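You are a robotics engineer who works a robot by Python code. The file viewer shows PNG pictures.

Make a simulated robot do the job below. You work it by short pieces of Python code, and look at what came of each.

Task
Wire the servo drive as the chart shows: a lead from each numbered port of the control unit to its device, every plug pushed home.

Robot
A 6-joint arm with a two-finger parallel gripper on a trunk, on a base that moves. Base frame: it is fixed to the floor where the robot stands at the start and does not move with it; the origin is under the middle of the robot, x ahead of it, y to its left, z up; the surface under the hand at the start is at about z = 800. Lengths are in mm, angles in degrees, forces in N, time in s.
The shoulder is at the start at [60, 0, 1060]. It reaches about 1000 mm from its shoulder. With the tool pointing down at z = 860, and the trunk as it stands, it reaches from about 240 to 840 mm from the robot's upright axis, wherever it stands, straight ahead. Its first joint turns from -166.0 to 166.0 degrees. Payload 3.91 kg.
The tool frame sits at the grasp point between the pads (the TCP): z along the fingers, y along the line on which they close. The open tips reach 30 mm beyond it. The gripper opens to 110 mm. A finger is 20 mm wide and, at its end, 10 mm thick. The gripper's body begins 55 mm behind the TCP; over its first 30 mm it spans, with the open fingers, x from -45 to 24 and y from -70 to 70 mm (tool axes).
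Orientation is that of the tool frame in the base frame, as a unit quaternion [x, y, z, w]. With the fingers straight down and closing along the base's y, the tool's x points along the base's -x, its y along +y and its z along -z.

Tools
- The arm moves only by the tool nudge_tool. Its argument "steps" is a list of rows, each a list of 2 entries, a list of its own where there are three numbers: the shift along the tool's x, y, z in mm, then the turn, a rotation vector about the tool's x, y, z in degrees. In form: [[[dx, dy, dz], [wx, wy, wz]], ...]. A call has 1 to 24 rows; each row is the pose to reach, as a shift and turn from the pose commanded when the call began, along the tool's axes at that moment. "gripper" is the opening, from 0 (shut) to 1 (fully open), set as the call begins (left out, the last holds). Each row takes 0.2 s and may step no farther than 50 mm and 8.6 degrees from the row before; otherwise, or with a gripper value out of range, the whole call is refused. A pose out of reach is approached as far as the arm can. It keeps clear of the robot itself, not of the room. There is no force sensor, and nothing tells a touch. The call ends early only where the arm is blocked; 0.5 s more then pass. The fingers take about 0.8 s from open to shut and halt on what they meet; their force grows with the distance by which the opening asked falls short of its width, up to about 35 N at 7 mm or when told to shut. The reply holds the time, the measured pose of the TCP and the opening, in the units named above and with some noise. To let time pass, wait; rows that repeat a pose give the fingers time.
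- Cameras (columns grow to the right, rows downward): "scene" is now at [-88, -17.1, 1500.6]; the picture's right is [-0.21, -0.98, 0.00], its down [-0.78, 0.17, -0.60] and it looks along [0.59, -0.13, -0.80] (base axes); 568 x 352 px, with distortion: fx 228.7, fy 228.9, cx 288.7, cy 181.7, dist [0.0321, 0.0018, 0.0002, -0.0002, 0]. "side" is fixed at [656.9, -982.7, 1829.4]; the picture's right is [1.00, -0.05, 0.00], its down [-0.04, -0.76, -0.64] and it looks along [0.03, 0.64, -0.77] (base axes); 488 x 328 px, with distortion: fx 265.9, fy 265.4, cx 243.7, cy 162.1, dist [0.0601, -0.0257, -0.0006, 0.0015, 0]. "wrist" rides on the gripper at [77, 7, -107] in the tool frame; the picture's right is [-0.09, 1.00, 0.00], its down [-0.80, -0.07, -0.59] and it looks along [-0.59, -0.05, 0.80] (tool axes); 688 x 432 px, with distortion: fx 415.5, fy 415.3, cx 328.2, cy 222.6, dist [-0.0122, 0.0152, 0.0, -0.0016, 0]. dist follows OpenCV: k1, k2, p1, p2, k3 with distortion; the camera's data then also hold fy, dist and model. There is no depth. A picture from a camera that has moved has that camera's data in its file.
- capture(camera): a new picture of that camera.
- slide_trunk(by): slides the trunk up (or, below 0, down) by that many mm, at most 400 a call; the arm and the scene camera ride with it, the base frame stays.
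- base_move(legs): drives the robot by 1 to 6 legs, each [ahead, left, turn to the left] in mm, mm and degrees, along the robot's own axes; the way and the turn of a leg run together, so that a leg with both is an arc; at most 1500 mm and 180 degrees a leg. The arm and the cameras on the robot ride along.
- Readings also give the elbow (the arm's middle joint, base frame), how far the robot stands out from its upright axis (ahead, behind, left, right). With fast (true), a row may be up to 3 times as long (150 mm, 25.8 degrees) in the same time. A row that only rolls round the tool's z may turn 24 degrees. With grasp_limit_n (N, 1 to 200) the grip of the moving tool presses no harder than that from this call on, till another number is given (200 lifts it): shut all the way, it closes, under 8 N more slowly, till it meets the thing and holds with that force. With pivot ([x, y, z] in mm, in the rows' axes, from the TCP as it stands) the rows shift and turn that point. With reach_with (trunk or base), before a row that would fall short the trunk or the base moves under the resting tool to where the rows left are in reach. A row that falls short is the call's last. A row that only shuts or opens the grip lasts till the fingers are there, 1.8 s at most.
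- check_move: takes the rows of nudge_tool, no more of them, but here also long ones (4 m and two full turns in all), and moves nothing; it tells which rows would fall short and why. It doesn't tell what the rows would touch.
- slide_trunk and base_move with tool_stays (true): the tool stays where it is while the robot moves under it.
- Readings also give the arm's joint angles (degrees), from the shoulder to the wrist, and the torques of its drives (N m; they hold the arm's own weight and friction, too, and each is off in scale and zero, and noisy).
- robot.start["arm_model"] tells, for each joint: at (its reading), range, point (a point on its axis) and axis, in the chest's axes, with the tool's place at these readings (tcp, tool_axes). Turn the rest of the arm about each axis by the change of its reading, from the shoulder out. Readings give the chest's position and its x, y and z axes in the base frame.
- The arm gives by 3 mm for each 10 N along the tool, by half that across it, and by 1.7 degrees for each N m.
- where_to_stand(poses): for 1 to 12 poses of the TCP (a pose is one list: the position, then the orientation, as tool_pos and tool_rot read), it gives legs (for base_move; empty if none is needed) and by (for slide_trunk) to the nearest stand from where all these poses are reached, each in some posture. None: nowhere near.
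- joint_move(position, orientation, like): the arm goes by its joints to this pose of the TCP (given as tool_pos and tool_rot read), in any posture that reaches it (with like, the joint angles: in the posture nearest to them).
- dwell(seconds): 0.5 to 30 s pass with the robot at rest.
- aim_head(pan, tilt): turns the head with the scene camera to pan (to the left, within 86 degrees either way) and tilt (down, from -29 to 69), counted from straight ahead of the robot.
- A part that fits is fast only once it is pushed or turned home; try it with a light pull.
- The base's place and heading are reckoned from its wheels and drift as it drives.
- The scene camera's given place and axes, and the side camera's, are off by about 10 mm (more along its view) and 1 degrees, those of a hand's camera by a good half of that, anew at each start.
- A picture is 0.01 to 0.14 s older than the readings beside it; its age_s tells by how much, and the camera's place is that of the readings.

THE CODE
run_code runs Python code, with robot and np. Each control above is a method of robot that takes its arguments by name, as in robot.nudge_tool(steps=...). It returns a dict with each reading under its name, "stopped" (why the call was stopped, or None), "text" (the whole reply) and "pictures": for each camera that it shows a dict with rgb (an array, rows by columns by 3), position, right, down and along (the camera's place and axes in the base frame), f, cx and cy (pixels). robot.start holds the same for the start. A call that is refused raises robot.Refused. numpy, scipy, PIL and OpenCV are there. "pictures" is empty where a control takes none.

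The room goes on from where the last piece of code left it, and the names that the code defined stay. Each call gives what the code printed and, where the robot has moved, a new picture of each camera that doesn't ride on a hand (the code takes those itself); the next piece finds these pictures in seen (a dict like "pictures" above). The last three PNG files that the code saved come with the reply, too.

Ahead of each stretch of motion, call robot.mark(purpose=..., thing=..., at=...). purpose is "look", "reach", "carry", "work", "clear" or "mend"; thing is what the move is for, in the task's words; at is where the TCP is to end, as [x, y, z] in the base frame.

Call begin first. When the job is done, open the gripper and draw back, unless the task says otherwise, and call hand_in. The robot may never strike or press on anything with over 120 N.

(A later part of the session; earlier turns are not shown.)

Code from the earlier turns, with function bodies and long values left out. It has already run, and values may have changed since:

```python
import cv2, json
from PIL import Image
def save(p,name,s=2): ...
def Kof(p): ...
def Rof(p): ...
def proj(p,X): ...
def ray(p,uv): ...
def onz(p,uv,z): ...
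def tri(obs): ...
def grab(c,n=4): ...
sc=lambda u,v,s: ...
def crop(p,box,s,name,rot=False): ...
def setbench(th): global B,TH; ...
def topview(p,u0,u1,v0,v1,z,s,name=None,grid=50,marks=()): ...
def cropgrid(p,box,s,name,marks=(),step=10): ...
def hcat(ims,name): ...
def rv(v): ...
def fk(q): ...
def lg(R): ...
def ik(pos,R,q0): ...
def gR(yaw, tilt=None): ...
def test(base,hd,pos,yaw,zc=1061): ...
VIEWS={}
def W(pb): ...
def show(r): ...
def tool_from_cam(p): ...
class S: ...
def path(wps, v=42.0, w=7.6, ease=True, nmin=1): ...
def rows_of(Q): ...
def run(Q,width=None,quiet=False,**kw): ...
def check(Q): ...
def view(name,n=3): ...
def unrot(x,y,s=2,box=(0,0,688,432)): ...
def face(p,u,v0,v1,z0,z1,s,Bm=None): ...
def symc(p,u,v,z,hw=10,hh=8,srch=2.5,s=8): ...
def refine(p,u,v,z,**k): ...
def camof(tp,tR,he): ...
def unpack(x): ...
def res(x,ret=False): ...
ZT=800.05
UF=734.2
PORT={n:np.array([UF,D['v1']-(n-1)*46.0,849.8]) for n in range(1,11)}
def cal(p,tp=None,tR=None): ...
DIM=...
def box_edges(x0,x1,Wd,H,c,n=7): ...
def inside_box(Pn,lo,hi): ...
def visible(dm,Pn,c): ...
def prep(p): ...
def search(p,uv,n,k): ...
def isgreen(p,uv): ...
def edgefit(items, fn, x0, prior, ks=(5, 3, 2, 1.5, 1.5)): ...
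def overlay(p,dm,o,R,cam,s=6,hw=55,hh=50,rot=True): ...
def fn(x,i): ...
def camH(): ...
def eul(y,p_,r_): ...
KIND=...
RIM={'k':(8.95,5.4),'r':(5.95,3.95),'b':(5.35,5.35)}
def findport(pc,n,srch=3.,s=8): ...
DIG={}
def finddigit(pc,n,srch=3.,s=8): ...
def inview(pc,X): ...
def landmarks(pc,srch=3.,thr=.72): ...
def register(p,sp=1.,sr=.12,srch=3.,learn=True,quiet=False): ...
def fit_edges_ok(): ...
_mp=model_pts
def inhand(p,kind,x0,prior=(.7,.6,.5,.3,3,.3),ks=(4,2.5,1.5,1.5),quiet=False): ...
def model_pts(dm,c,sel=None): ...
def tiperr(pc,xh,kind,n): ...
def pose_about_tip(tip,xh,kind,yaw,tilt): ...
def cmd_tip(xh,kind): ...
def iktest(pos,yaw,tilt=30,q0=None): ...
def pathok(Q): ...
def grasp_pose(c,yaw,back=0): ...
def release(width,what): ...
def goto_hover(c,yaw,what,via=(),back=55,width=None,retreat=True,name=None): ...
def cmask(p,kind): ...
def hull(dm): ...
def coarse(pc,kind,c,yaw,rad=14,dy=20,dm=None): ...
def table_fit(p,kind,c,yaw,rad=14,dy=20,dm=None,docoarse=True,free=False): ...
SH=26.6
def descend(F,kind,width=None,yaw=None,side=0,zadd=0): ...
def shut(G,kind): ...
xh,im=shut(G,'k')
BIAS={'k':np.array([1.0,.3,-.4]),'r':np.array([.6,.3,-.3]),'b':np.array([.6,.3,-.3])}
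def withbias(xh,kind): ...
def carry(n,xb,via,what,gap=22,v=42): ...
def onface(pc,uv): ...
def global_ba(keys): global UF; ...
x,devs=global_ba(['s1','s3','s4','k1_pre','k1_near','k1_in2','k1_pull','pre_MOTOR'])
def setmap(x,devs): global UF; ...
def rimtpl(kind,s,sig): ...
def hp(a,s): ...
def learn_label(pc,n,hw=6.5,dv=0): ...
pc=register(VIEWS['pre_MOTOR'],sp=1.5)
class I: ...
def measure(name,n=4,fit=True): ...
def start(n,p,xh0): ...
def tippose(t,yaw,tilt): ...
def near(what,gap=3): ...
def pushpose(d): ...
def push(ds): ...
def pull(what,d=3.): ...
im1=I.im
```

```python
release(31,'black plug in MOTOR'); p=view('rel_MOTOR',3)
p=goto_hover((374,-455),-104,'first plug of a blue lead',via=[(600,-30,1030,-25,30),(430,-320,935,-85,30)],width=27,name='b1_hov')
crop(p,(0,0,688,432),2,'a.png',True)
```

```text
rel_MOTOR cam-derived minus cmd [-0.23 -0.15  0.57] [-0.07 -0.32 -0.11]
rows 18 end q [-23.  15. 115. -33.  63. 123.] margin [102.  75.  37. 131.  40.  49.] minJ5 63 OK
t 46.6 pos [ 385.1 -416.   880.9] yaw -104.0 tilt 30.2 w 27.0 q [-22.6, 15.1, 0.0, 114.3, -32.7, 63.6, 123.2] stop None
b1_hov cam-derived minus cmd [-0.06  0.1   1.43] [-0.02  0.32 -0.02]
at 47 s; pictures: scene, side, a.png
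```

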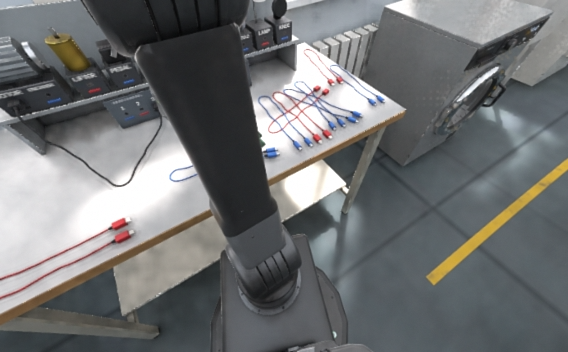

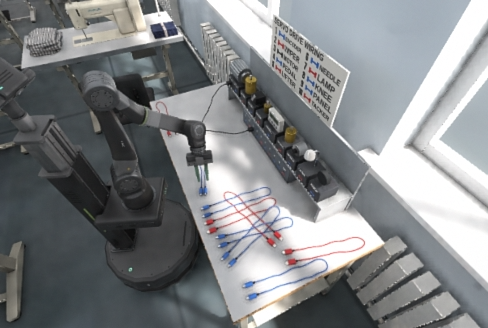

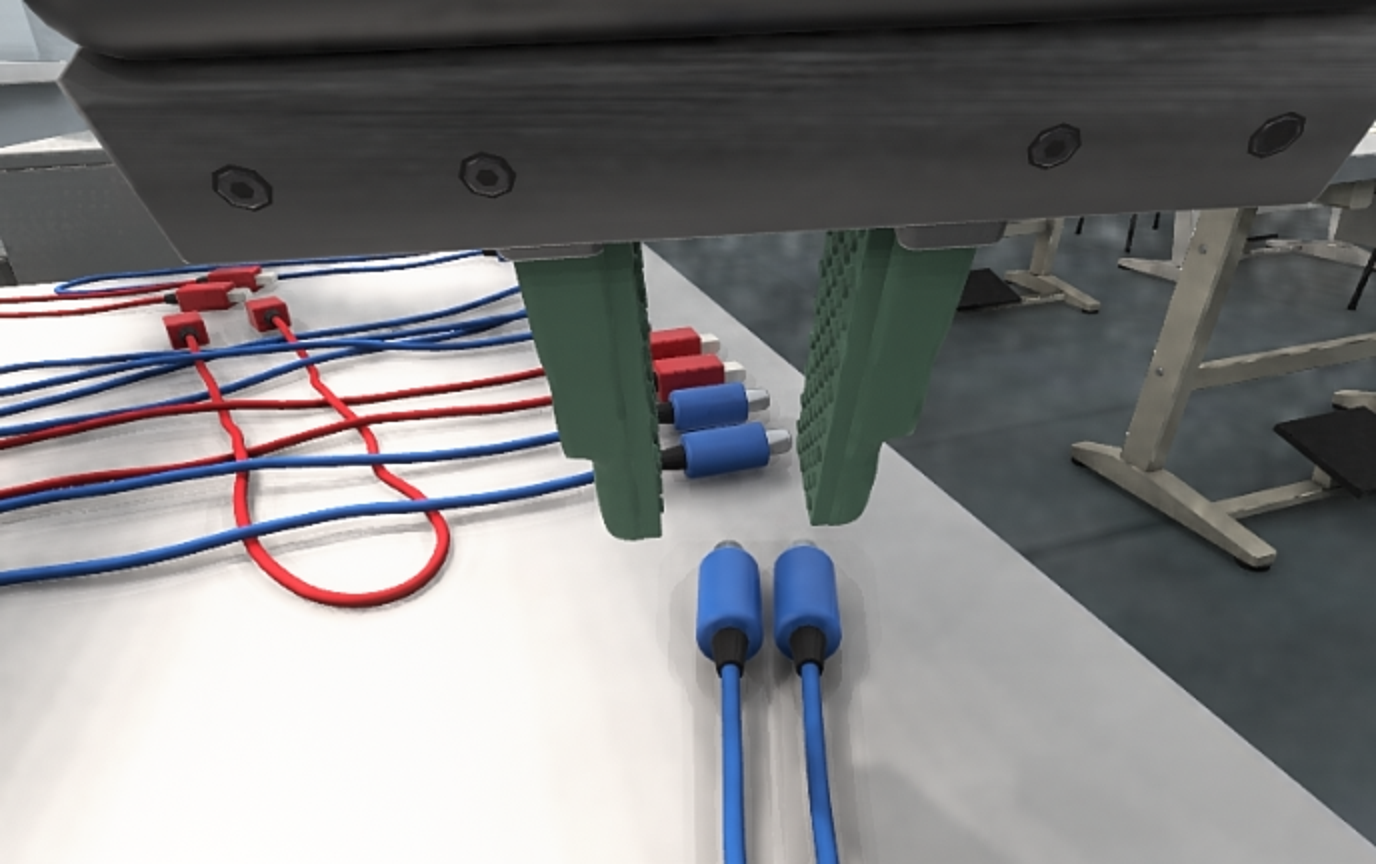

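```python
def fit_dims(kind,groups,dm0):
    # groups: list of (view name, centre guess, yaw guess); each has its own pose, z tied to the bench
    its=[];x0=[dm0['L'],dm0['W'],dm0['H'],dm0['Lt'],dm0['Wt'],dm0['Ht']];pr=[2,1.5,1.5,1.5,1.5,1.5]
    for k,c,y in groups:
        pc=cal(VIEWS[k]); x=coarse(pc,kind,c,y,rad=10.5,dy=10,dm=dm0); its.append(pc); x0+=[x[0],x[1],0,x[2]]; pr+=[2,2,.7,4]
    def fn(x,i):
        dm=dict(t=dm0['t'],L=x[0],W=x[1],H=x[2] if dm0['t']=='box' else x[1],Lt=x[3],Wt=x[4],Ht=x[5] if dm0['t']=='box' else x[4]); q=x[6+4*i:10+4*i]; R=eul(q[3],0,0)
        return dm,B@(np.array([q[0],q[1],ZT+dm['H']/2+q[2]])+R[:,0]*dm['L']/2),B@R,its[i]
    x,info=edgefit(its,fn,x0,pr,ks=(3,3,2,2,1.5,1.5)); print(x[:6],info['sd'][:6],info['med']); print(x[6:].reshape(-1,4))
    return fn(x,0)[0],[overlay(its[i],*fn(x,i),s=4,hw=38,hh=38) for i in range(len(its))]
pc=cal(VIEWS['b1_hov'])
c1=(onz(pc,[unrot(729,595),unrot(807,595),unrot(724,450),unrot(690,375),unrot(186,331),unrot(269,315)],808)@B); print(c1)
c2=onz(cal(VIEWS['s2']),[unrot(1140,765),unrot(1263,762)],808)@B; print(c2)
c3=onz(cal(VIEWS['s1']),[unrot(1190,797),unrot(1242,768),unrot(1186,433)],808)@B; print(c3)
c4=onz(cal(VIEWS['k2_hov']),[unrot(1316,296)],808)@B; print(c4)
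db,imb=fit_dims('b',[('b1_hov',c1[0],-104),('b1_hov',c1[1],-104),('b1_hov',c1[2],180),('s2',c2[0],181),('s2',c2[1],180)],dict(t='cyl',L=27.,W=16.5,H=16.5,Lt=10.,Wt=9.,Ht=9.))
dr,imr=fit_dims('r',[('s1',c3[0],180),('s1',c3[1],180),('s1',c3[2],-76),('k2_hov',c4[0],-90),('b1_hov',c1[4],-76)],dict(t='box',L=27.,W=18.,H=15.,Lt=10.,Wt=10.,Ht=6.))
hcat(imb,'a.png');hcat(imr,'b.png')
```

```text
[[ 372.063 -458.788  808.   ]
 [ 353.818 -451.806  808.   ]
 [ 346.774 -537.7    808.   ]
 [ 337.122 -611.416  808.   ]
 [ 565.384 -781.001  808.   ]
 [ 527.291 -795.075  808.   ]]
[[ 366.178 -495.57   808.   ]
 [ 347.683 -535.636  808.   ]]
[[ 339.711 -609.489  808.   ]
 [ 338.167 -647.651  808.   ]
 [ 527.925 -792.776  808.   ]]
[[319.903 -22.582 808.   ]]
[27.394 15.556 16.5    9.129  7.843  9.   ] [0.1   0.071 1.5   0.113 0.146 1.5  ] 0.2140648688798341
[[ 372.865 -456.591   -0.33  -108.572]
 [ 354.816 -450.616   -0.633 -111.819]
 [ 346.464 -538.892   -0.303  177.536]
 [ 366.712 -494.743    0.121  181.562]
 [ 348.67  -535.79     0.125  177.085]]
[27.496 16.265 12.679  9.57  10.43   5.004] [0.151 0.14  0.211 0.161 0.25  0.377] 0.1527584460650273
[[ 339.963 -608.864   -0.025  176.533]
 [ 338.361 -648.157    0.16   178.475]
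 [ 529.327 -793.721    0.102  -70.857]
 [ 320.254  -17.687    0.072  -81.207]
 [ 568.752 -792.36    -0.366  -71.683]]
at 47 s; pictures: a.png, b.png
```

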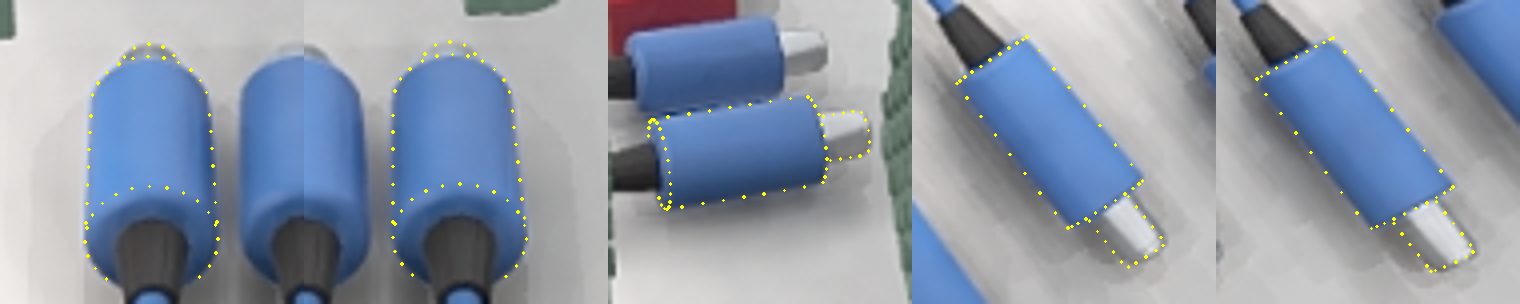

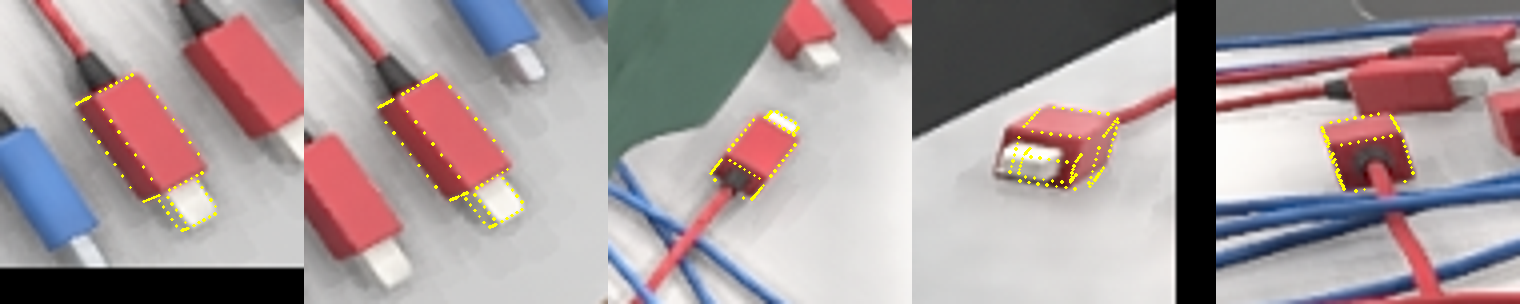

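```python
DIM['b']=dict(t='cyl',L=27.4,W=15.55,H=15.55,Lt=9.2,Wt=7.85,Ht=7.85); DIM['r']=dict(t='box',L=27.4,W=16.25,H=12.7,Lt=9.7,Wt=10.2,Ht=5.3)
F=table_fit(VIEWS['b1_hov'],'b',(372.9,-456.6),-108.6,rad=3.5,dy=5)
x=F['x']; yaw=x[3]; f=rv([0,0,np.radians(yaw)])[:,0]; l=rv([0,0,np.radians(yaw)])[:,1]
pc=F['pc']; cb=onz(pc,[unrot(731,700),unrot(813,700),unrot(732,760),unrot(817,760)],806)@B; print([(round((c-x[:3])@f,1),round((c-x[:3])@l,1)) for c in cb])
g=np.array([x[0],x[1],ZT+32.8])+f*(13.7-SH-28)-F['off']; z=gR(yaw)[:,2]
run(path([(*(g-z*17),yaw,30)],v=14),width=8.5); p=view('b1_mid',3)
F2=table_fit(p,'b',x,yaw,rad=3.5,dy=5); print(F2['H'],F2['off']); crop(p,(220,60,440,260),5,'a.png',True)
```

```text
plug centre [ 372.99 -456.2   807.79 -108.55    0.5     0.  ] n 42 med 0.19 sd [0.2  0.59 0.44 0.28 0.44 0.01]
[(np.float64(-32.1), np.float64(-0.2)), (np.float64(-32.6), np.float64(-17.7)), (np.float64(-48.5), np.float64(-0.2)), (np.float64(-49.0), np.float64(-16.8))]
t 47.8 pos [ 390.4 -408.8  845.3] yaw -108.5 tilt 30.1 w 7.5 q [-23.1, 20.3, 0.0, 115.1, -32.7, 60.3, 130.6] stop None
b1_mid cam-derived minus cmd [1.85 0.27 0.09] [-0.13  0.13  0.03]
plug centre [ 375.84 -454.3   808.1  -111.91   -0.43    0.  ] n 27 med 0.32 sd [0.47 1.04 0.53 0.49 0.43 0.01]
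[ 61.023  -0.443 -38.201  -3.388  -0.265   0.059] [1.85  0.272 0.088]
at 48 s; pictures: scene, side, a.png
```

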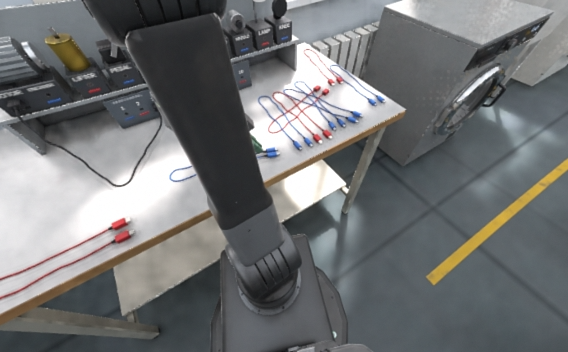

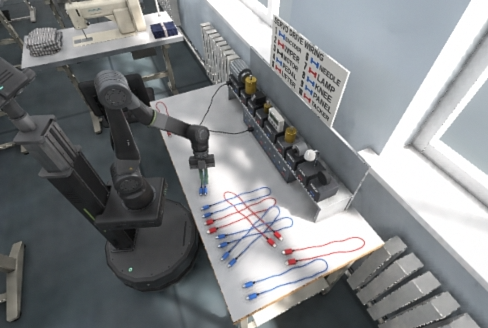

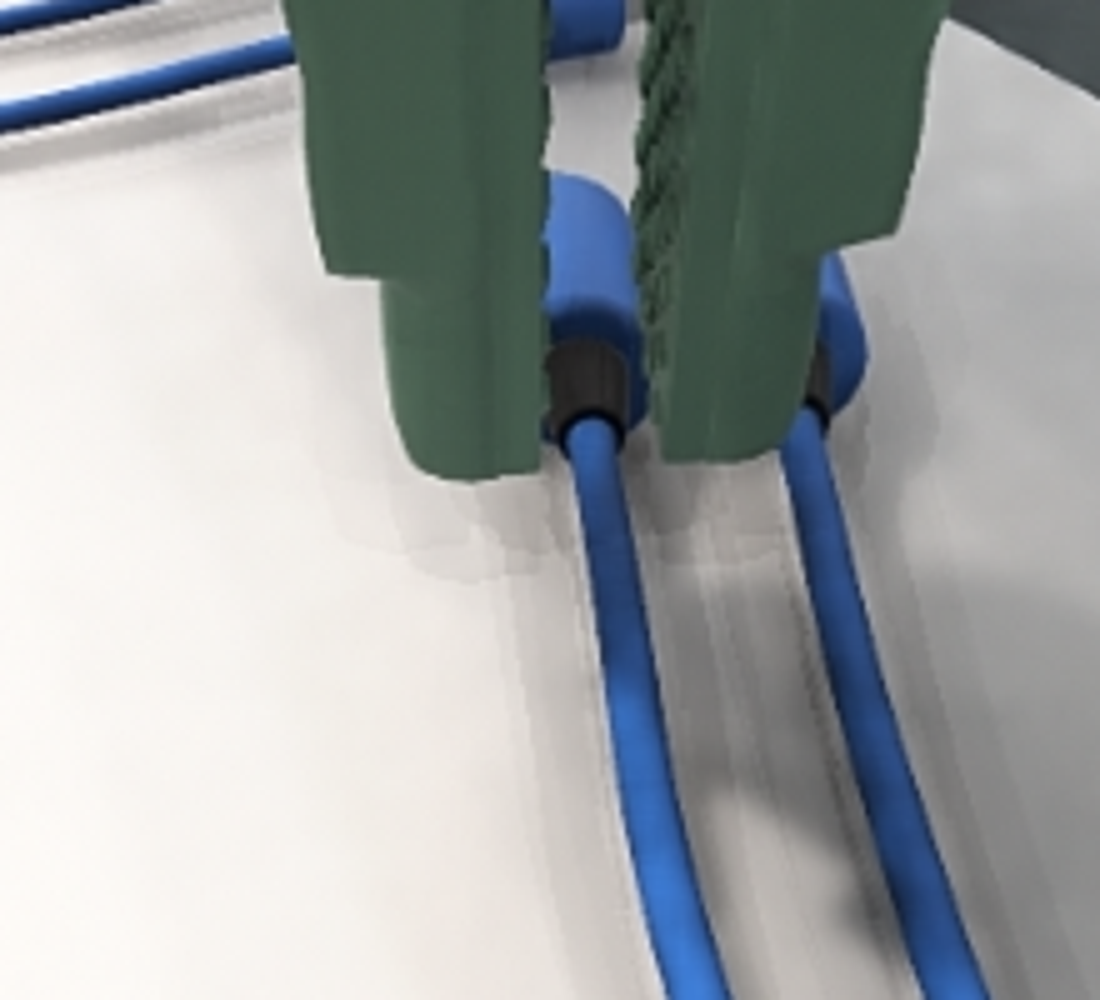

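```python
g2=g+[0,0,.5]
run(path([(*g2,yaw,30)],v=10)); run([(*g2,yaw,30)],width=52); p=view('b1_spread',3)
F2=table_fit(p,'b',x,yaw,rad=3.5,dy=5); print(F2['H'],F2['off']); crop(p,(180,60,480,260),4,'a.png',True)
```

```text
t 48.6 pos [ 385.7 -416.1  832. ] yaw -108.4 tilt 29.9 w 7.5 q [-21.8, 21.7, 0.0, 116.7, -34.2, 57.3, 131.6] stop None
t 49.7 pos [ 385.4 -416.3  831.9] yaw -108.5 tilt 30.0 w 51.6 q [-21.8, 21.7, 0.0, 116.7, -34.2, 57.4, 131.6] stop None
b1_spread cam-derived minus cmd [-1.71  2.    0.77] [-0.07  0.22  0.17]
plug centre [ 372.47 -455.43  807.71 -107.24    0.41   -0.  ] n 39 med 0.18 sd [0.28 0.73 0.33 0.28 0.43 0.01]
[ 55.247   1.651 -25.202   1.143   0.546   0.178] [-1.705  2.002  0.767]
at 50 s; pictures: scene, side, a.png
```

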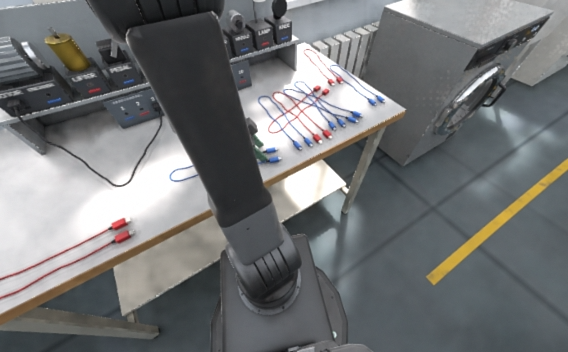

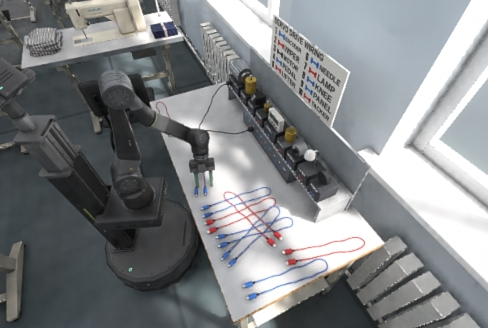

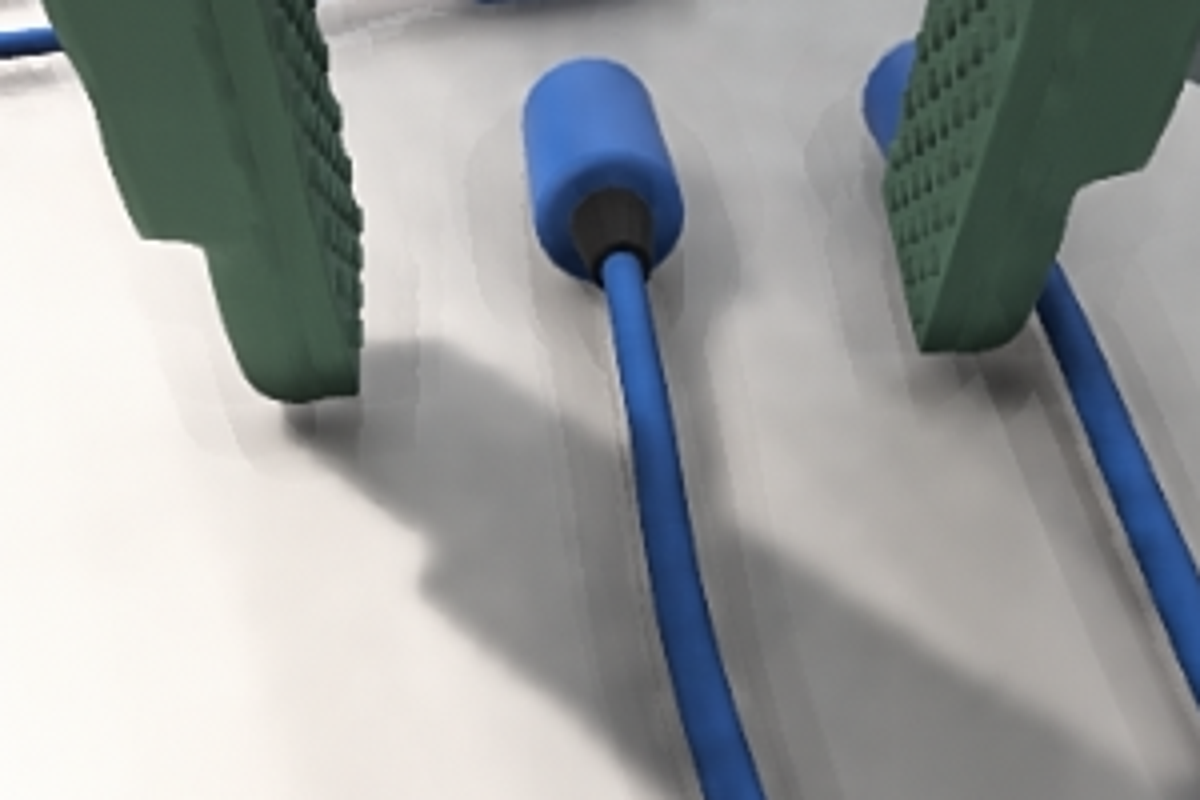

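```python
H=F2['H']; g3=S.p+f*(H[0]-SH)+l*H[1]
run([(*(S.p+(g3-S.p)*t),yaw,30) for t in (0,0,.1,.4,.75,1)],width=24); p=view('b1_open',3)
G=table_fit(p,'b',x,yaw,rad=3.5,dy=5); print(G['H']); crop(p,(220,100,440,260),4,'b.png',True)
xh,im=shut(G,'b'); hcat([G['im'],im],'a.png')
```

```text
t 51.8 pos [ 378.6 -442.5  832. ] yaw -108.4 tilt 29.8 w 23.7 q [-16.9, 21.5, 0.0, 117.2, -36.2, 55.3, 128.5] stop None
b1_open cam-derived minus cmd [-1.56  2.35  2.06] [-0.02  0.2   0.24]
plug centre [ 372.07 -455.17  808.09 -107.23    0.53   -0.  ] n 43 med 0.24 sd [0.22 0.52 0.31 0.26 0.35 0.01]
[ 26.864  -0.424 -26.055   1.085   0.614   0.183]
t 52.6 pos [ 379.1 -442.5  831.6] yaw -108.6 tilt 30.0 w 14.0 q [-16.9, 21.6, 0.0, 117.1, -36.2, 55.3, 128.5] stop None
sh29 cam-derived minus cmd [-1.05  2.34  1.6 ] [-0.03  0.24  0.24]
inhand [ 27.21  -0.16 -25.65   0.11   1.1   -0.  ] tip [ 36.41  -0.14 -25.83] n 41 med 0.33 sd [0.47 0.08 0.23 0.21 0.42 0.3 ]
at 53 s; pictures: scene, side, b.png, a.png
```

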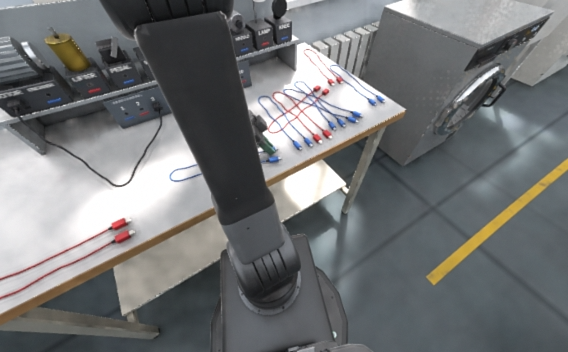

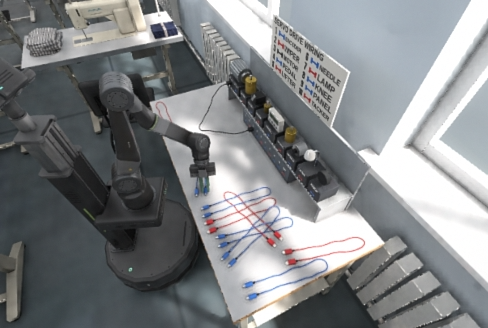

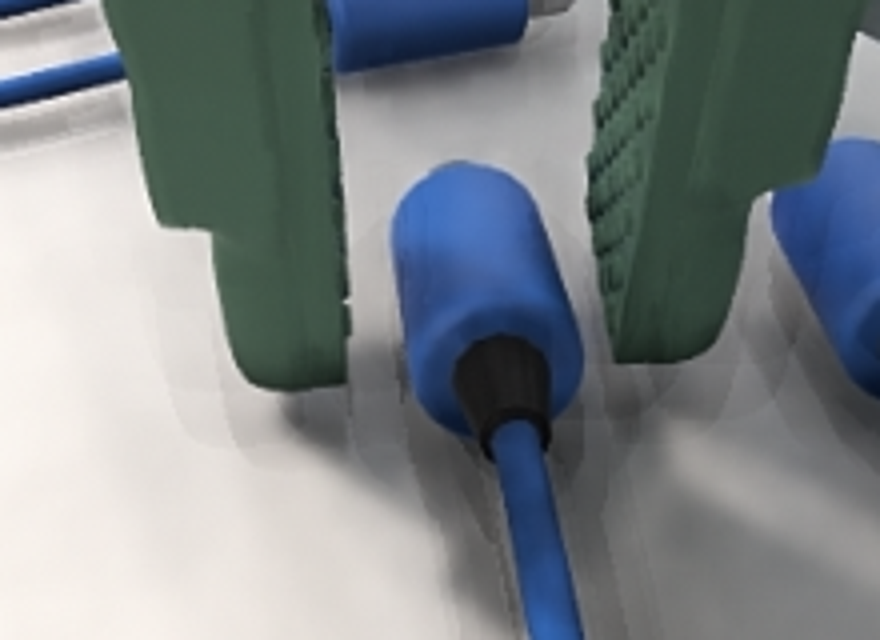

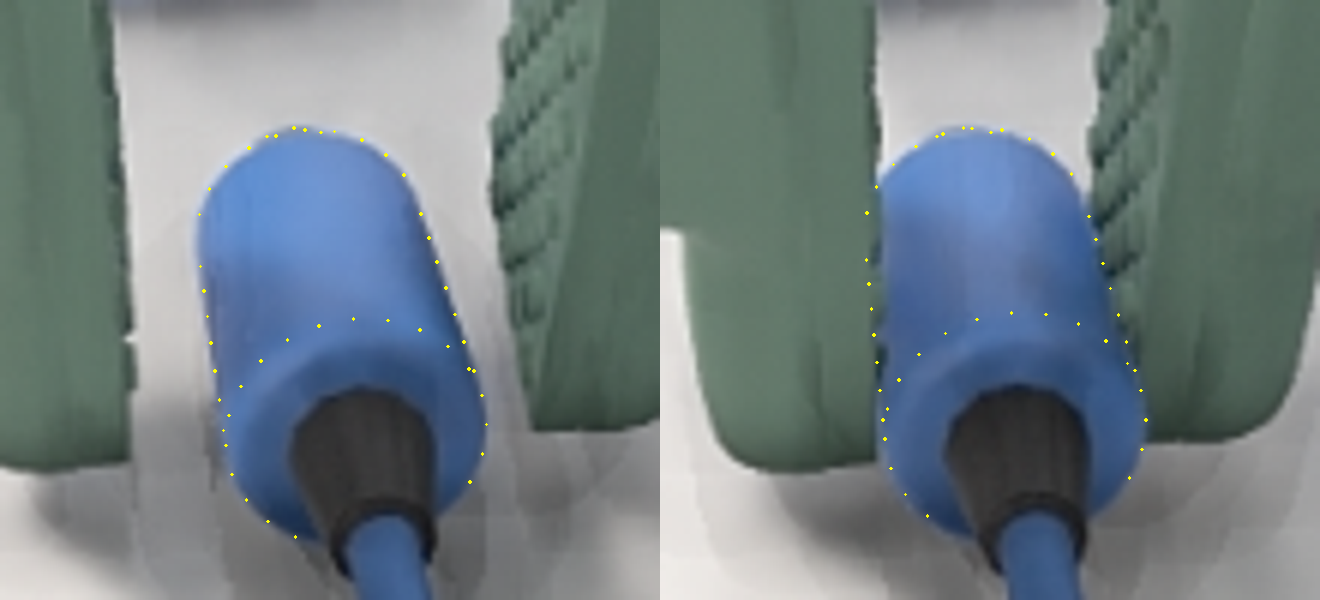

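```python
DIM['b']['rc']=3.9; DIM['r']['rc']=3.9
def model_pts(dm,c,sel=None):
    if sel is None:
        sel=_mp(dm,c)[3]
        if dm['t']=='box':
            if dm.get('held'): sel=[e for e in sel if not(e[0]==0 and (e[1]==0 or e[7] or (e[1]==2 and (e[4]==1 or e[6]>.3))))]
            elif dm.get('nocrease'): sel=[e for e in sel if not e[7]]
        else:
            sel=[e for e in sel if not(e[0]==0 and e[1]=='c' and e[4])]
            if dm.get('held'): sel=[e for e in sel if e[0]==0 and e[1]=='c' and abs(np.sin(np.radians(e[3])))>.3]
        if 'rc' in dm and c[0]<-dm['L']-40 and c[2]>0: sel=sel+[(2,a) for a in range(15,166,15)]
    s1=[e for e in sel if e[0]<2]; s2=[e for e in sel if e[0]==2]
    Pn,Tn,w,_=_mp(dm,c,s1) if s1 else (np.zeros((0,3)),np.zeros((0,3)),np.zeros(0),0)
    if s2:
        a=np.radians([e[1] for e in s2]); Pn=np.r_[Pn,np.c_[np.full(len(a),-dm['L']),dm['rc']*np.cos(a),dm['rc']*np.sin(a)]]; Tn=np.r_[Tn,np.c_[0*a,-np.sin(a),np.cos(a)]]; w=np.r_[w,np.ones(len(a))]
    return Pn,Tn,w,s1+s2
_vis=visible
def visible(dm,Pn,c):
    return _vis(dm,Pn,c)|((np.abs(Pn[:,0]+dm['L'])<1e-6)&(np.hypot(Pn[:,1],Pn[:,2])<4.8)&(Pn[:,2]>0))
def refit_dims(kind,names,xs,keys,sds):
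    its=[cal(VIEWS[k]) for k in names]; dm0=DIM[kind]; nk=len(keys)
    def fn(x,i):
        dm=dict(dm0); dm.update(dict(zip(keys,x[:nk])))
        if dm['t']=='cyl': dm['H']=dm['W']; dm['Ht']=dm['Wt']
        q=x[nk+4*i:nk+4*i+4]; R=eul(q[3],0,0); return dm,B@(np.array([q[0],q[1],ZT+dm['H']/2+q[2]])+R[:,0]*dm['L']/2),B@R,its[i]
    x,info=edgefit(its,fn,np.r_[[dm0[k] for k in keys],np.concatenate([[a[0],a[1],0,a[3]] for a in xs])],np.r_[sds,np.tile([2,2,.6,3],len(its))],ks=(3,2,2,1.5,1.5))
    print(dict(zip(keys,np.round(x[:nk],2))),info['sd'][:nk],info['med'],x[nk:].reshape(-1,4)); return fn(x,0)[0],[overlay(its[i],*fn(x,i),s=4,hw=48) for i in range(len(its))]
dmb,ims=refit_dims('b',['b1_hov','b1_spread','b1_open'],[F['x'],F2['x'],G['x']],['L','W','rc'],[.5,.3,.5]); DIM['b']=dmb
G=table_fit(VIEWS['b1_open'],'b',G['x'],G['x'][3],docoarse=False); print(G['H'])
xh,im=inhand(VIEWS['sh29'],'b',[G['H'][0],0,G['H'][2],0,0,0]); hcat(ims+[im.resize((440,400))],'a.png')
```

```text
{'L': np.float64(26.96), 'W': np.float64(15.58), 'rc': np.float64(3.48)} [0.219 0.07  0.079] 0.20874348620929395 [[ 373.101 -455.818    0.099 -108.489]
 [ 372.391 -455.621   -0.182 -107.   ]
 [ 372.104 -455.04     0.182 -107.045]]
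plug centre [ 372.05 -455.18  807.95 -107.04   -0.12   -0.  ] n 47 med 0.24 sd [0.22 0.52 0.3  0.23 0.27 0.01]
[ 26.666  -0.398 -26.032   1.277  -0.042   0.19 ]
inhand [ 27.16  -0.04 -25.72   0.1    0.07   0.  ] tip [ 36.36  -0.02 -25.73] n 23 med 0.22 sd [0.56 0.11 0.26 0.23 0.36 0.3 ]
at 53 s; pictures: a.png
```

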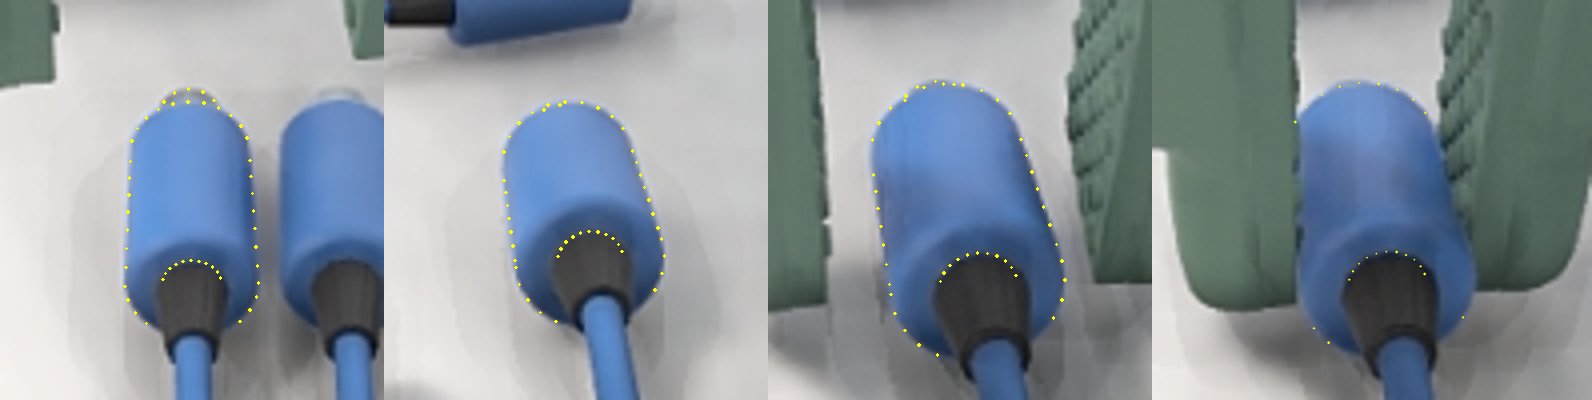

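```python
BIAS['b']=np.array([.8,.3,-.35]); DIM['b']['Lt']=9.8
xb=withbias(xh,'b')
p=carry(1,xb,[(400,-440,872,-102,30),(520,-385,910,-68,30),(605,-250,920,-25,30)],'blue lead, first plug to port 1',gap=24)
start(1,p,xh); I.im.save('b.png'); crop(p,(0,0,688,432),2,'a.png',True)
```

```text
rows 17 end q [-44.  35.  84. -20.  35.  36.] margin [118.  83.  37. 128.  56.  47.] minJ5 34 OK
t 57.1 pos [ 670.1 -130.4  876.4] yaw -0.1 tilt 30.0 w 14.0 q [-44.0, 34.7, 0.0, 84.0, -19.6, 34.7, 36.1] stop None
pre_1 cam-derived minus cmd [-1.69  0.18  1.59] [ 0.09 -0.1   0.01]
reg [('3d', 0.98), ('4', 0.91)] max res px 0.11 shift [-1.75 -0.93 -0.6 ] [-0.02  0.01 -0.04]
inhand [ 27.08   0.   -25.36   0.05  -0.86   0.  ] tip [ 36.88   0.01 -25.21] n 21 med 0.21 sd [0.56 0.12 0.26 0.24 0.37 0.3 ]
tip - port [-27.48  -2.7    1.41] roll,pitch,yaw [ 0.07 -0.09 -0.03] act-cmd [-3.44 -0.75  1.  ]
at 57 s; pictures: scene, side, b.png, a.png
```

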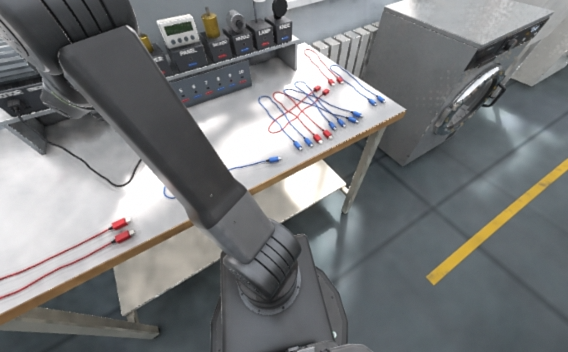

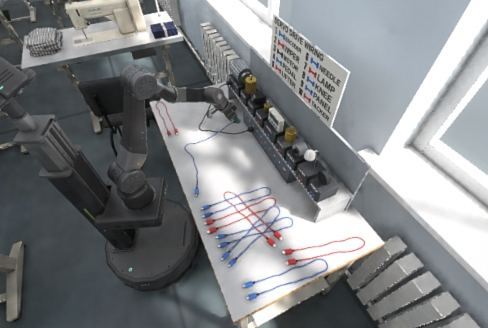

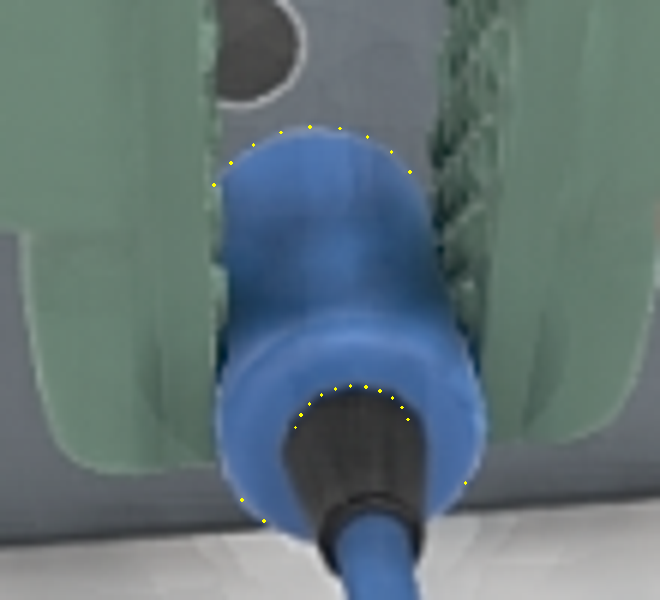

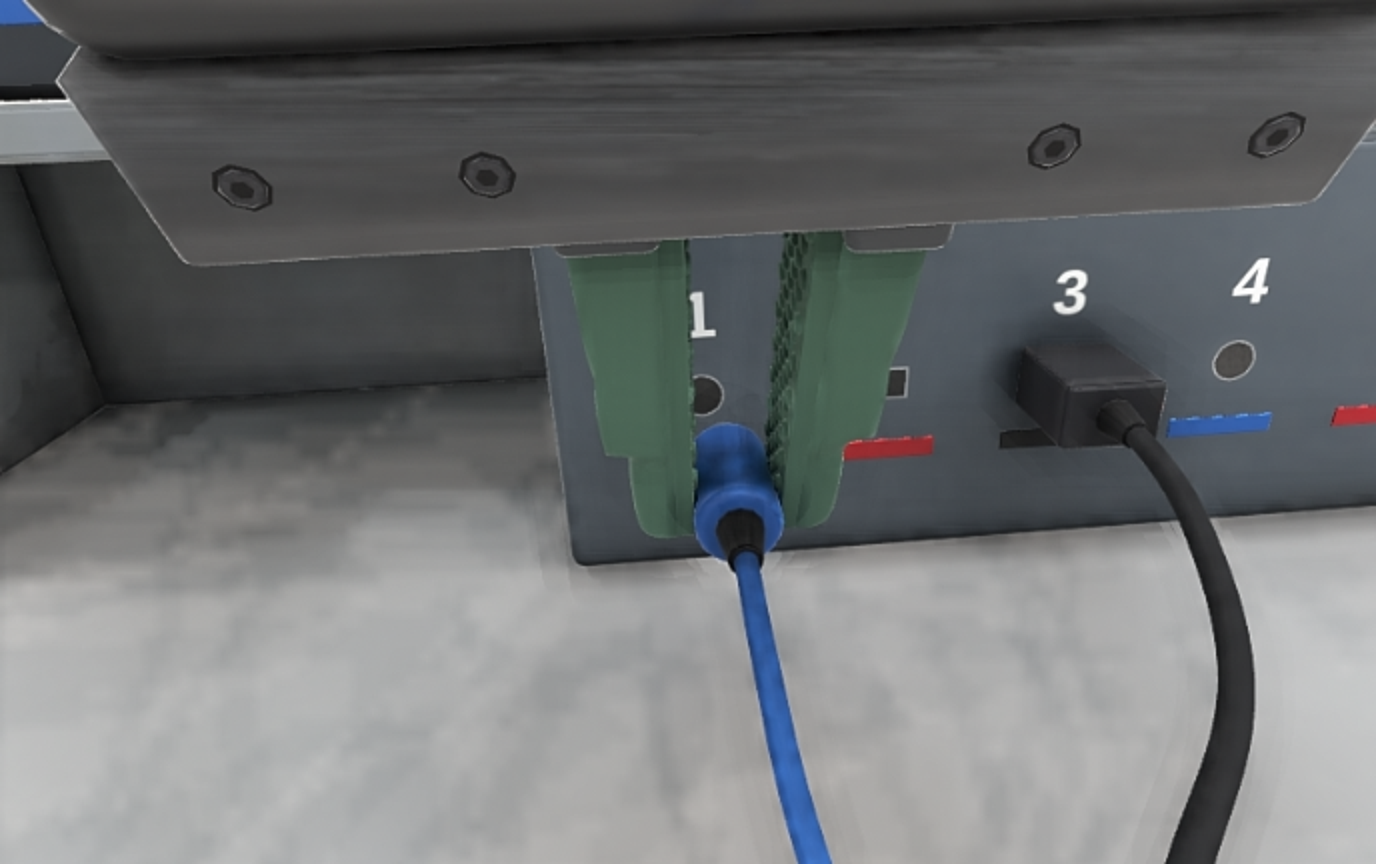

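```python
def occl(a):
    a=cv2.GaussianBlur(a,(0,0),2.5); R_,G_,B_=a[...,0],a[...,1],a[...,2]
    m=((G_>1.13*R_+1)&(G_>1.06*B_+1))|((B_>1.6*R_+8))|((R_>1.5*G_+8)&(R_>70))|(a.max(2)<1)
    m=cv2.morphologyEx(m.astype(np.uint8),cv2.MORPH_CLOSE,np.ones((15,15),np.uint8))
    return cv2.dilate(m,cv2.getStructuringElement(cv2.MORPH_ELLIPSE,(17,17)))>0
def mmatch(pc,X,t,srch,ishp,s=8,minvis=.42):
    hh,hw=t.shape[0]//2,t.shape[1]//2; k=int(srch*s)
    a=face(pc,X[0],X[1]-(hw+k)/s,X[1]+(hw+k)/s,X[2]-(hh+k)/s,X[2]+(hh+k)/s,s).astype(np.float32); M=(~occl(a)).astype(np.float32); g=a.mean(2)
    if M.mean()<.25: return None,0
    if ishp: g=np.where(M>0,g,np.median(g[M>0])).astype(np.float32); g=hp(g,s); t=hp(t,s)
    t=(t-t.mean()).astype(np.float32); g=((g-g[M>0].mean())*M).astype(np.float32); one=np.ones_like(t); cc=lambda im,tt:cv2.matchTemplate(im,tt,cv2.TM_CCORR).astype(float)
    N=np.maximum(cc(M,one),1); St=cc(M,t); Stt=cc(M,t*t); Sg=cc(g,one); Sgg=cc(g*g,one); Sgt=cc(g,t)
    m=(Sgt-Sg*St/N)/np.sqrt(np.maximum((Sgg-Sg**2/N)*(Stt-St**2/N),1e-3)); m[(Stt<minvis*(t*t).sum())]=-1
    j,i=np.unravel_index(m.argmax(),m.shape)
    if not(0<i<m.shape[1]-1 and 0<j<m.shape[0]-1) or m[j-1:j+2,i-1:i+2].min()<0: return None,0
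    q=lambda a,b,c:.5*(a-c)/(a-2*b+c); di=q(*m[j,i-1:i+2]); dj=q(*m[j-1:j+2,i])
    return proj(pc,B@(X+[0,-(i+di-k)/s,-(j+dj-k)/s]))[0],m.max()
def findport(pc,n,srch=3.,s=8):
    X=PORT[n]; dist=np.linalg.norm(B@X-pc['position']); t,hw,hh=rimtpl(KIND[n],s,.55*dist/415); return mmatch(pc,X,t,srch,True,minvis=.55)
def finddigit(pc,n,srch=3.,s=8): return mmatch(pc,PORT[n]+[0,0,21.],DIG[n],srch,False,minvis=.5)
print(DIG.keys())
pc=register(VIEWS['pre_1'],sp=1.5,srch=4); start(1,VIEWS['pre_1'],xh)
def carry(n,xb,via,what,gap=24,v=42):
    kind=KIND[n]; pre=pose_about_tip(PORT[n]-[gap,-1.,0],xb,kind,0,30)
    Q=path(list(via)+[(pre[0]-32,pre[1],pre[2]+6,2*np.sign(via[-1][3]),30),(*pre,0,30)],v=v)
    if not pathok(Q): raise RuntimeError('path')
    robot.mark(purpose='carry',thing=what,at=W(pre+[gap+10,0,0]))
    run(Q); return view('pre_%s'%n,6)
hcat([Image.fromarray(DIG[k].astype(np.uint8)).convert('RGB') for k in DIG],'a.png')
```

```text
dict_keys([1, 3, 5, 6, 2, 'MOTOR', 4])
reg [('1d', 0.99), ('3d', 0.98), ('4', 0.91), ('4d', 1.0)] max res px 0.11 shift [-1.71 -0.97 -0.64] [-0.03  0.01 -0.04]
reg [('1d', 0.99), ('3d', 0.98), ('4', 0.91), ('4d', 1.0)] max res px 0.11 shift [-1.71 -0.97 -0.64] [-0.03  0.01 -0.04]
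inhand [ 27.08   0.   -25.36   0.05  -0.86   0.  ] tip [ 36.88   0.01 -25.21] n 21 med 0.21 sd [0.56 0.12 0.26 0.24 0.37 0.3 ]
tip - port [-27.43  -2.75   1.36] roll,pitch,yaw [ 0.06 -0.09 -0.03] act-cmd [-3.39 -0.79  0.95]
at 57 s; pictures: a.png
```

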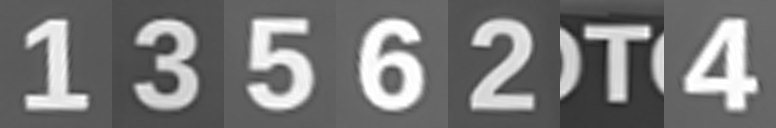

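```python
def withbias(xh,kind): return np.r_[xh[:3]+BIAS[kind],0,xh[4],0]
def near(what,gap=3):
    robot.mark(purpose='work',thing=what,at=W(pose_about_tip(PORT[I.n]+[10,0,0],I.xb,I.kind,0,30)))
    t=cmd_tip(I.xb,I.kind)-I.e; tl=S.tilt+I.a[1]; yw=S.yaw-I.a[2]
    run(path([tippose(t-[gap+9,0,0],yw,tl),tippose(t-[gap,0,0],yw,tl)],v=11,w=3)); measure('near_%s'%I.n)
    if np.abs(I.last[:3]-I.xh[:3]).max()<1.5 and abs(I.last[4]-I.xh[4])<3:
        I.xh=I.last; I.xb=withbias(I.xh,I.kind); I.e,I.a=tiperr(I.pc,I.xb,I.kind,I.n)
    I.t0=cmd_tip(I.xb,I.kind)-I.e; I.tl=S.tilt+I.a[1]; I.yw=S.yaw
start(1,VIEWS['pre_1'],xh)
near('blue lead, push plug home in port 1'); im1=I.im
if np.abs(I.e[1:]).max()<1.6: push([-2,1,5,11])
hcat([im1,I.im],'a.png')
```

```text
reg [('1d', 0.99), ('3d', 0.98), ('4', 0.91), ('4d', 1.0)] max res px 0.11 shift [-1.71 -0.97 -0.64] [-0.03  0.01 -0.04]
inhand [ 27.08   0.   -25.36   0.05  -0.86   0.  ] tip [ 36.88   0.01 -25.21] n 21 med 0.21 sd [0.56 0.12 0.26 0.24 0.37 0.3 ]
tip - port [-27.43  -2.75   1.51] roll,pitch,yaw [ 0.06 -0.95 -0.03] act-cmd [-3.39 -0.79  0.95]
t 58.3 pos [ 697.1 -126.2  873.8] yaw -0.2 tilt 29.2 w 14.0 q [-43.3, 38.0, 0.0, 78.2, -17.4, 37.7, 33.3] stop None
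near_1 cam-derived minus cmd [0.83 0.5  0.65] [-0.13 -0.16 -0.13]
reg [('1d', 0.99), ('2', 0.92), ('2d', 0.99), ('3d', 0.98), ('4', 0.89)] max res px 0.15 shift [-2.3  -0.02 -0.61] [-0.02  0.02 -0.05]
inhand [ 26.78   0.07 -25.23   0.01  -0.82   0.  ] tip [ 36.58   0.07 -25.09] n 22 med 0.23 sd [0.57 0.12 0.26 0.24 0.37 0.3 ]
tip - port [-1.04  1.09 -0.88] roll,pitch,yaw [-0.15 -0.06 -0.15] act-cmd [-1.47  0.49  0.04]
torq [-0.05, -22.27, 0.23, -7.97, -1.17, -0.54, -0.02]
tip - port [-1.35  1.15 -0.75] roll,pitch,yaw [-0.15 -0.02 -0.15] act-cmd [-1.47  0.49  0.04]
t 59.4 pos [ 704.7 -126.9  875.4] yaw -0.2 tilt 29.3 w 14.0 q [-42.9, 38.9, 0.0, 76.5, -17.0, 38.3, 32.5] stop None
push_1_11 cam-derived minus cmd [-3.63  0.44  1.82] [-0.04  0.36 -0.25]
reg [('1d', 0.98), ('2', 0.93), ('2d', 0.99), ('3d', 0.98), ('4', 0.9)] max res px 0.22 shift [-2.26  0.43 -0.36] [-0.08  0.02 -0.02]
inhand [ 26.41   0.03 -25.21  -0.05  -0.52   0.  ] tip [ 36.21   0.02 -25.13] n 22 med 0.20 sd [0.55 0.12 0.25 0.24 0.35 0.3 ]
tip - port [6.34 0.51 0.12] roll,pitch,yaw [-0.12 -0.2  -0.25] act-cmd [-5.89  0.86  1.47]
torq [1.16, -21.41, 0.21, -11.61, -1.57, -1.9, -0.08]
at 59 s; pictures: scene, side, a.png
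```

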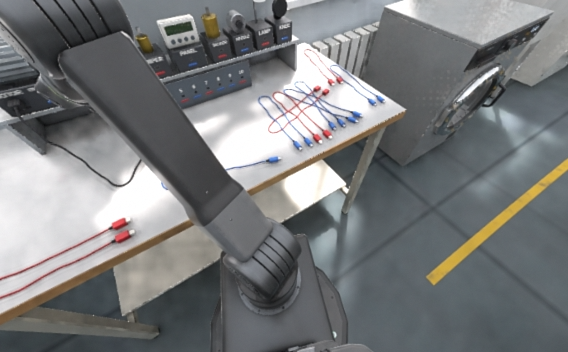

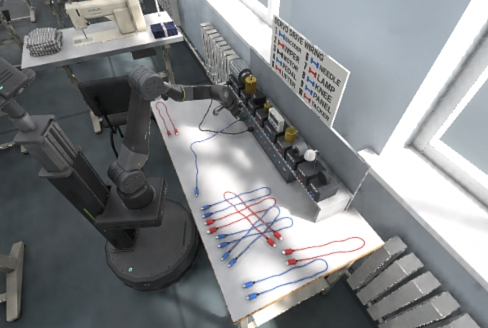

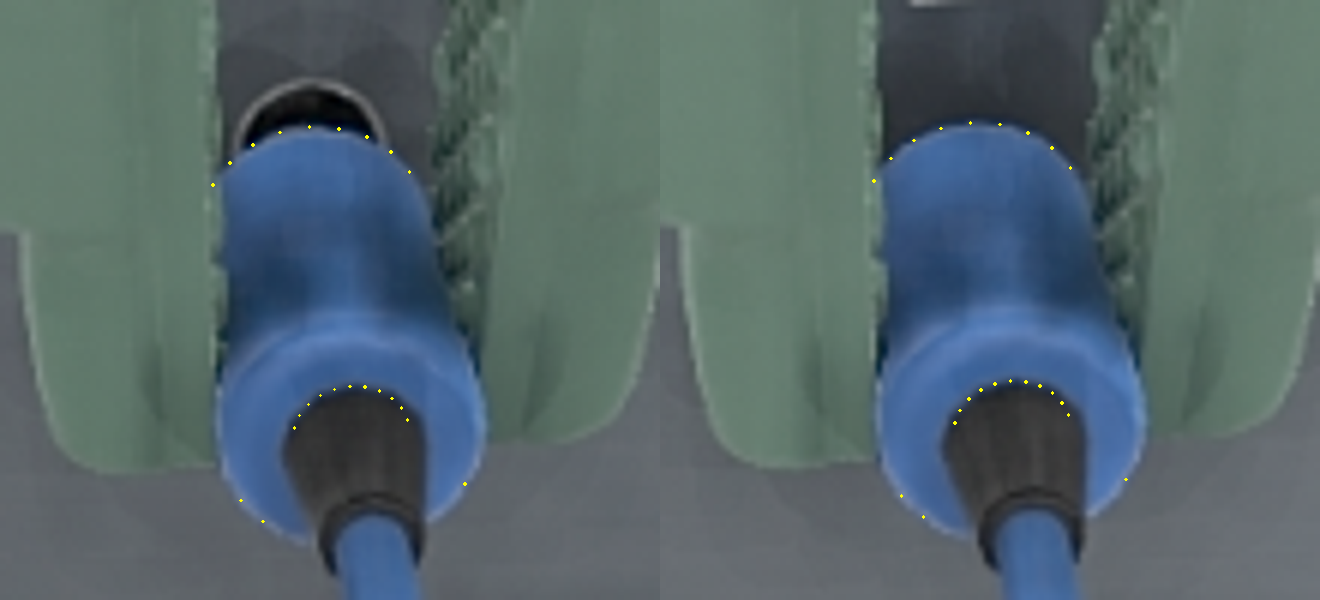

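```python
push([16,20,23]); im1=I.im
if I.e[0]>9: pull('blue lead, light pull at port 1')
hcat([im1,I.im],'a.png')
def tops(u0=250,u1=780,v0=-1000,v1=330,s=1.15,name='b.png'):
    a=grab('side',5); b=grab('scene',5); VIEWS['side']=a; VIEWS['scene']=b
    topview(a,u0,u1,v0,v1,808,s,'t1.png'); topview(b,u0,u1,v0,v1,808,s,'t2.png')
    Image.fromarray(np.vstack([np.array(Image.open('t1.png')),np.array(Image.open('t2.png'))])).save(name)
    import os; os.remove('t1.png'); os.remove('t2.png')
tops()
```

```text
t 60.2 pos [ 709.1 -125.8  873.9] yaw -0.4 tilt 29.3 w 14.0 q [-42.7, 39.7, 0.0, 75.2, -16.8, 38.8, 32.1] stop None
push_1_23 cam-derived minus cmd [-12.32   0.57   2.86] [-0.24  1.28 -0.16]
reg [('1d', 0.97), ('2', 0.95), ('2d', 0.99), ('3d', 0.99)] max res px 0.20 shift [-0.66  0.07  0.29] [-0.02  0.   -0.02]
inhand [ 26.43   0.04 -25.14  -0.    -1.19   0.  ] tip [ 36.23   0.04 -24.93] n 22 med 0.21 sd [0.56 0.12 0.25 0.24 0.36 0.3 ]
tip - port [10.85  0.51  0.02] roll,pitch,yaw [-0.26 -0.19 -0.15] act-cmd [-12.98   0.64   3.15]
torq [3.43, -20.75, 0.26, -15.96, -2.64, -4.22, -0.07]
t 60.9 pos [ 709.  -126.   873.9] yaw -0.1 tilt 29.3 w 14.0 q [-42.9, 39.1, 0.0, 75.9, -16.9, 38.6, 32.1] stop None
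pull_1 cam-derived minus cmd [ 1.92  1.15 -0.5 ] [-0.25 -0.23  0.05]
reg [('1d', 0.98), ('2', 0.96), ('2d', 0.99), ('3d', 0.99)] max res px 0.18 shift [-0.46 -0.74  0.48] [-0.02  0.   -0.01]
inhand [ 26.44   0.04 -25.14   0.02  -1.16   0.  ] tip [ 36.24   0.04 -24.94] n 22 med 0.24 sd [0.56 0.12 0.25 0.24 0.36 0.3 ]
tip - port [10.81  0.52  0.02] roll,pitch,yaw [-0.27 -0.08  0.06] act-cmd [ 1.46  0.41 -0.02]
torq [-0.99, -23.05, 0.26, -5.76, -0.56, 0.8, -0.04]
PULL moved -0.04
at 61 s; pictures: scene, side, a.png, b.png
```

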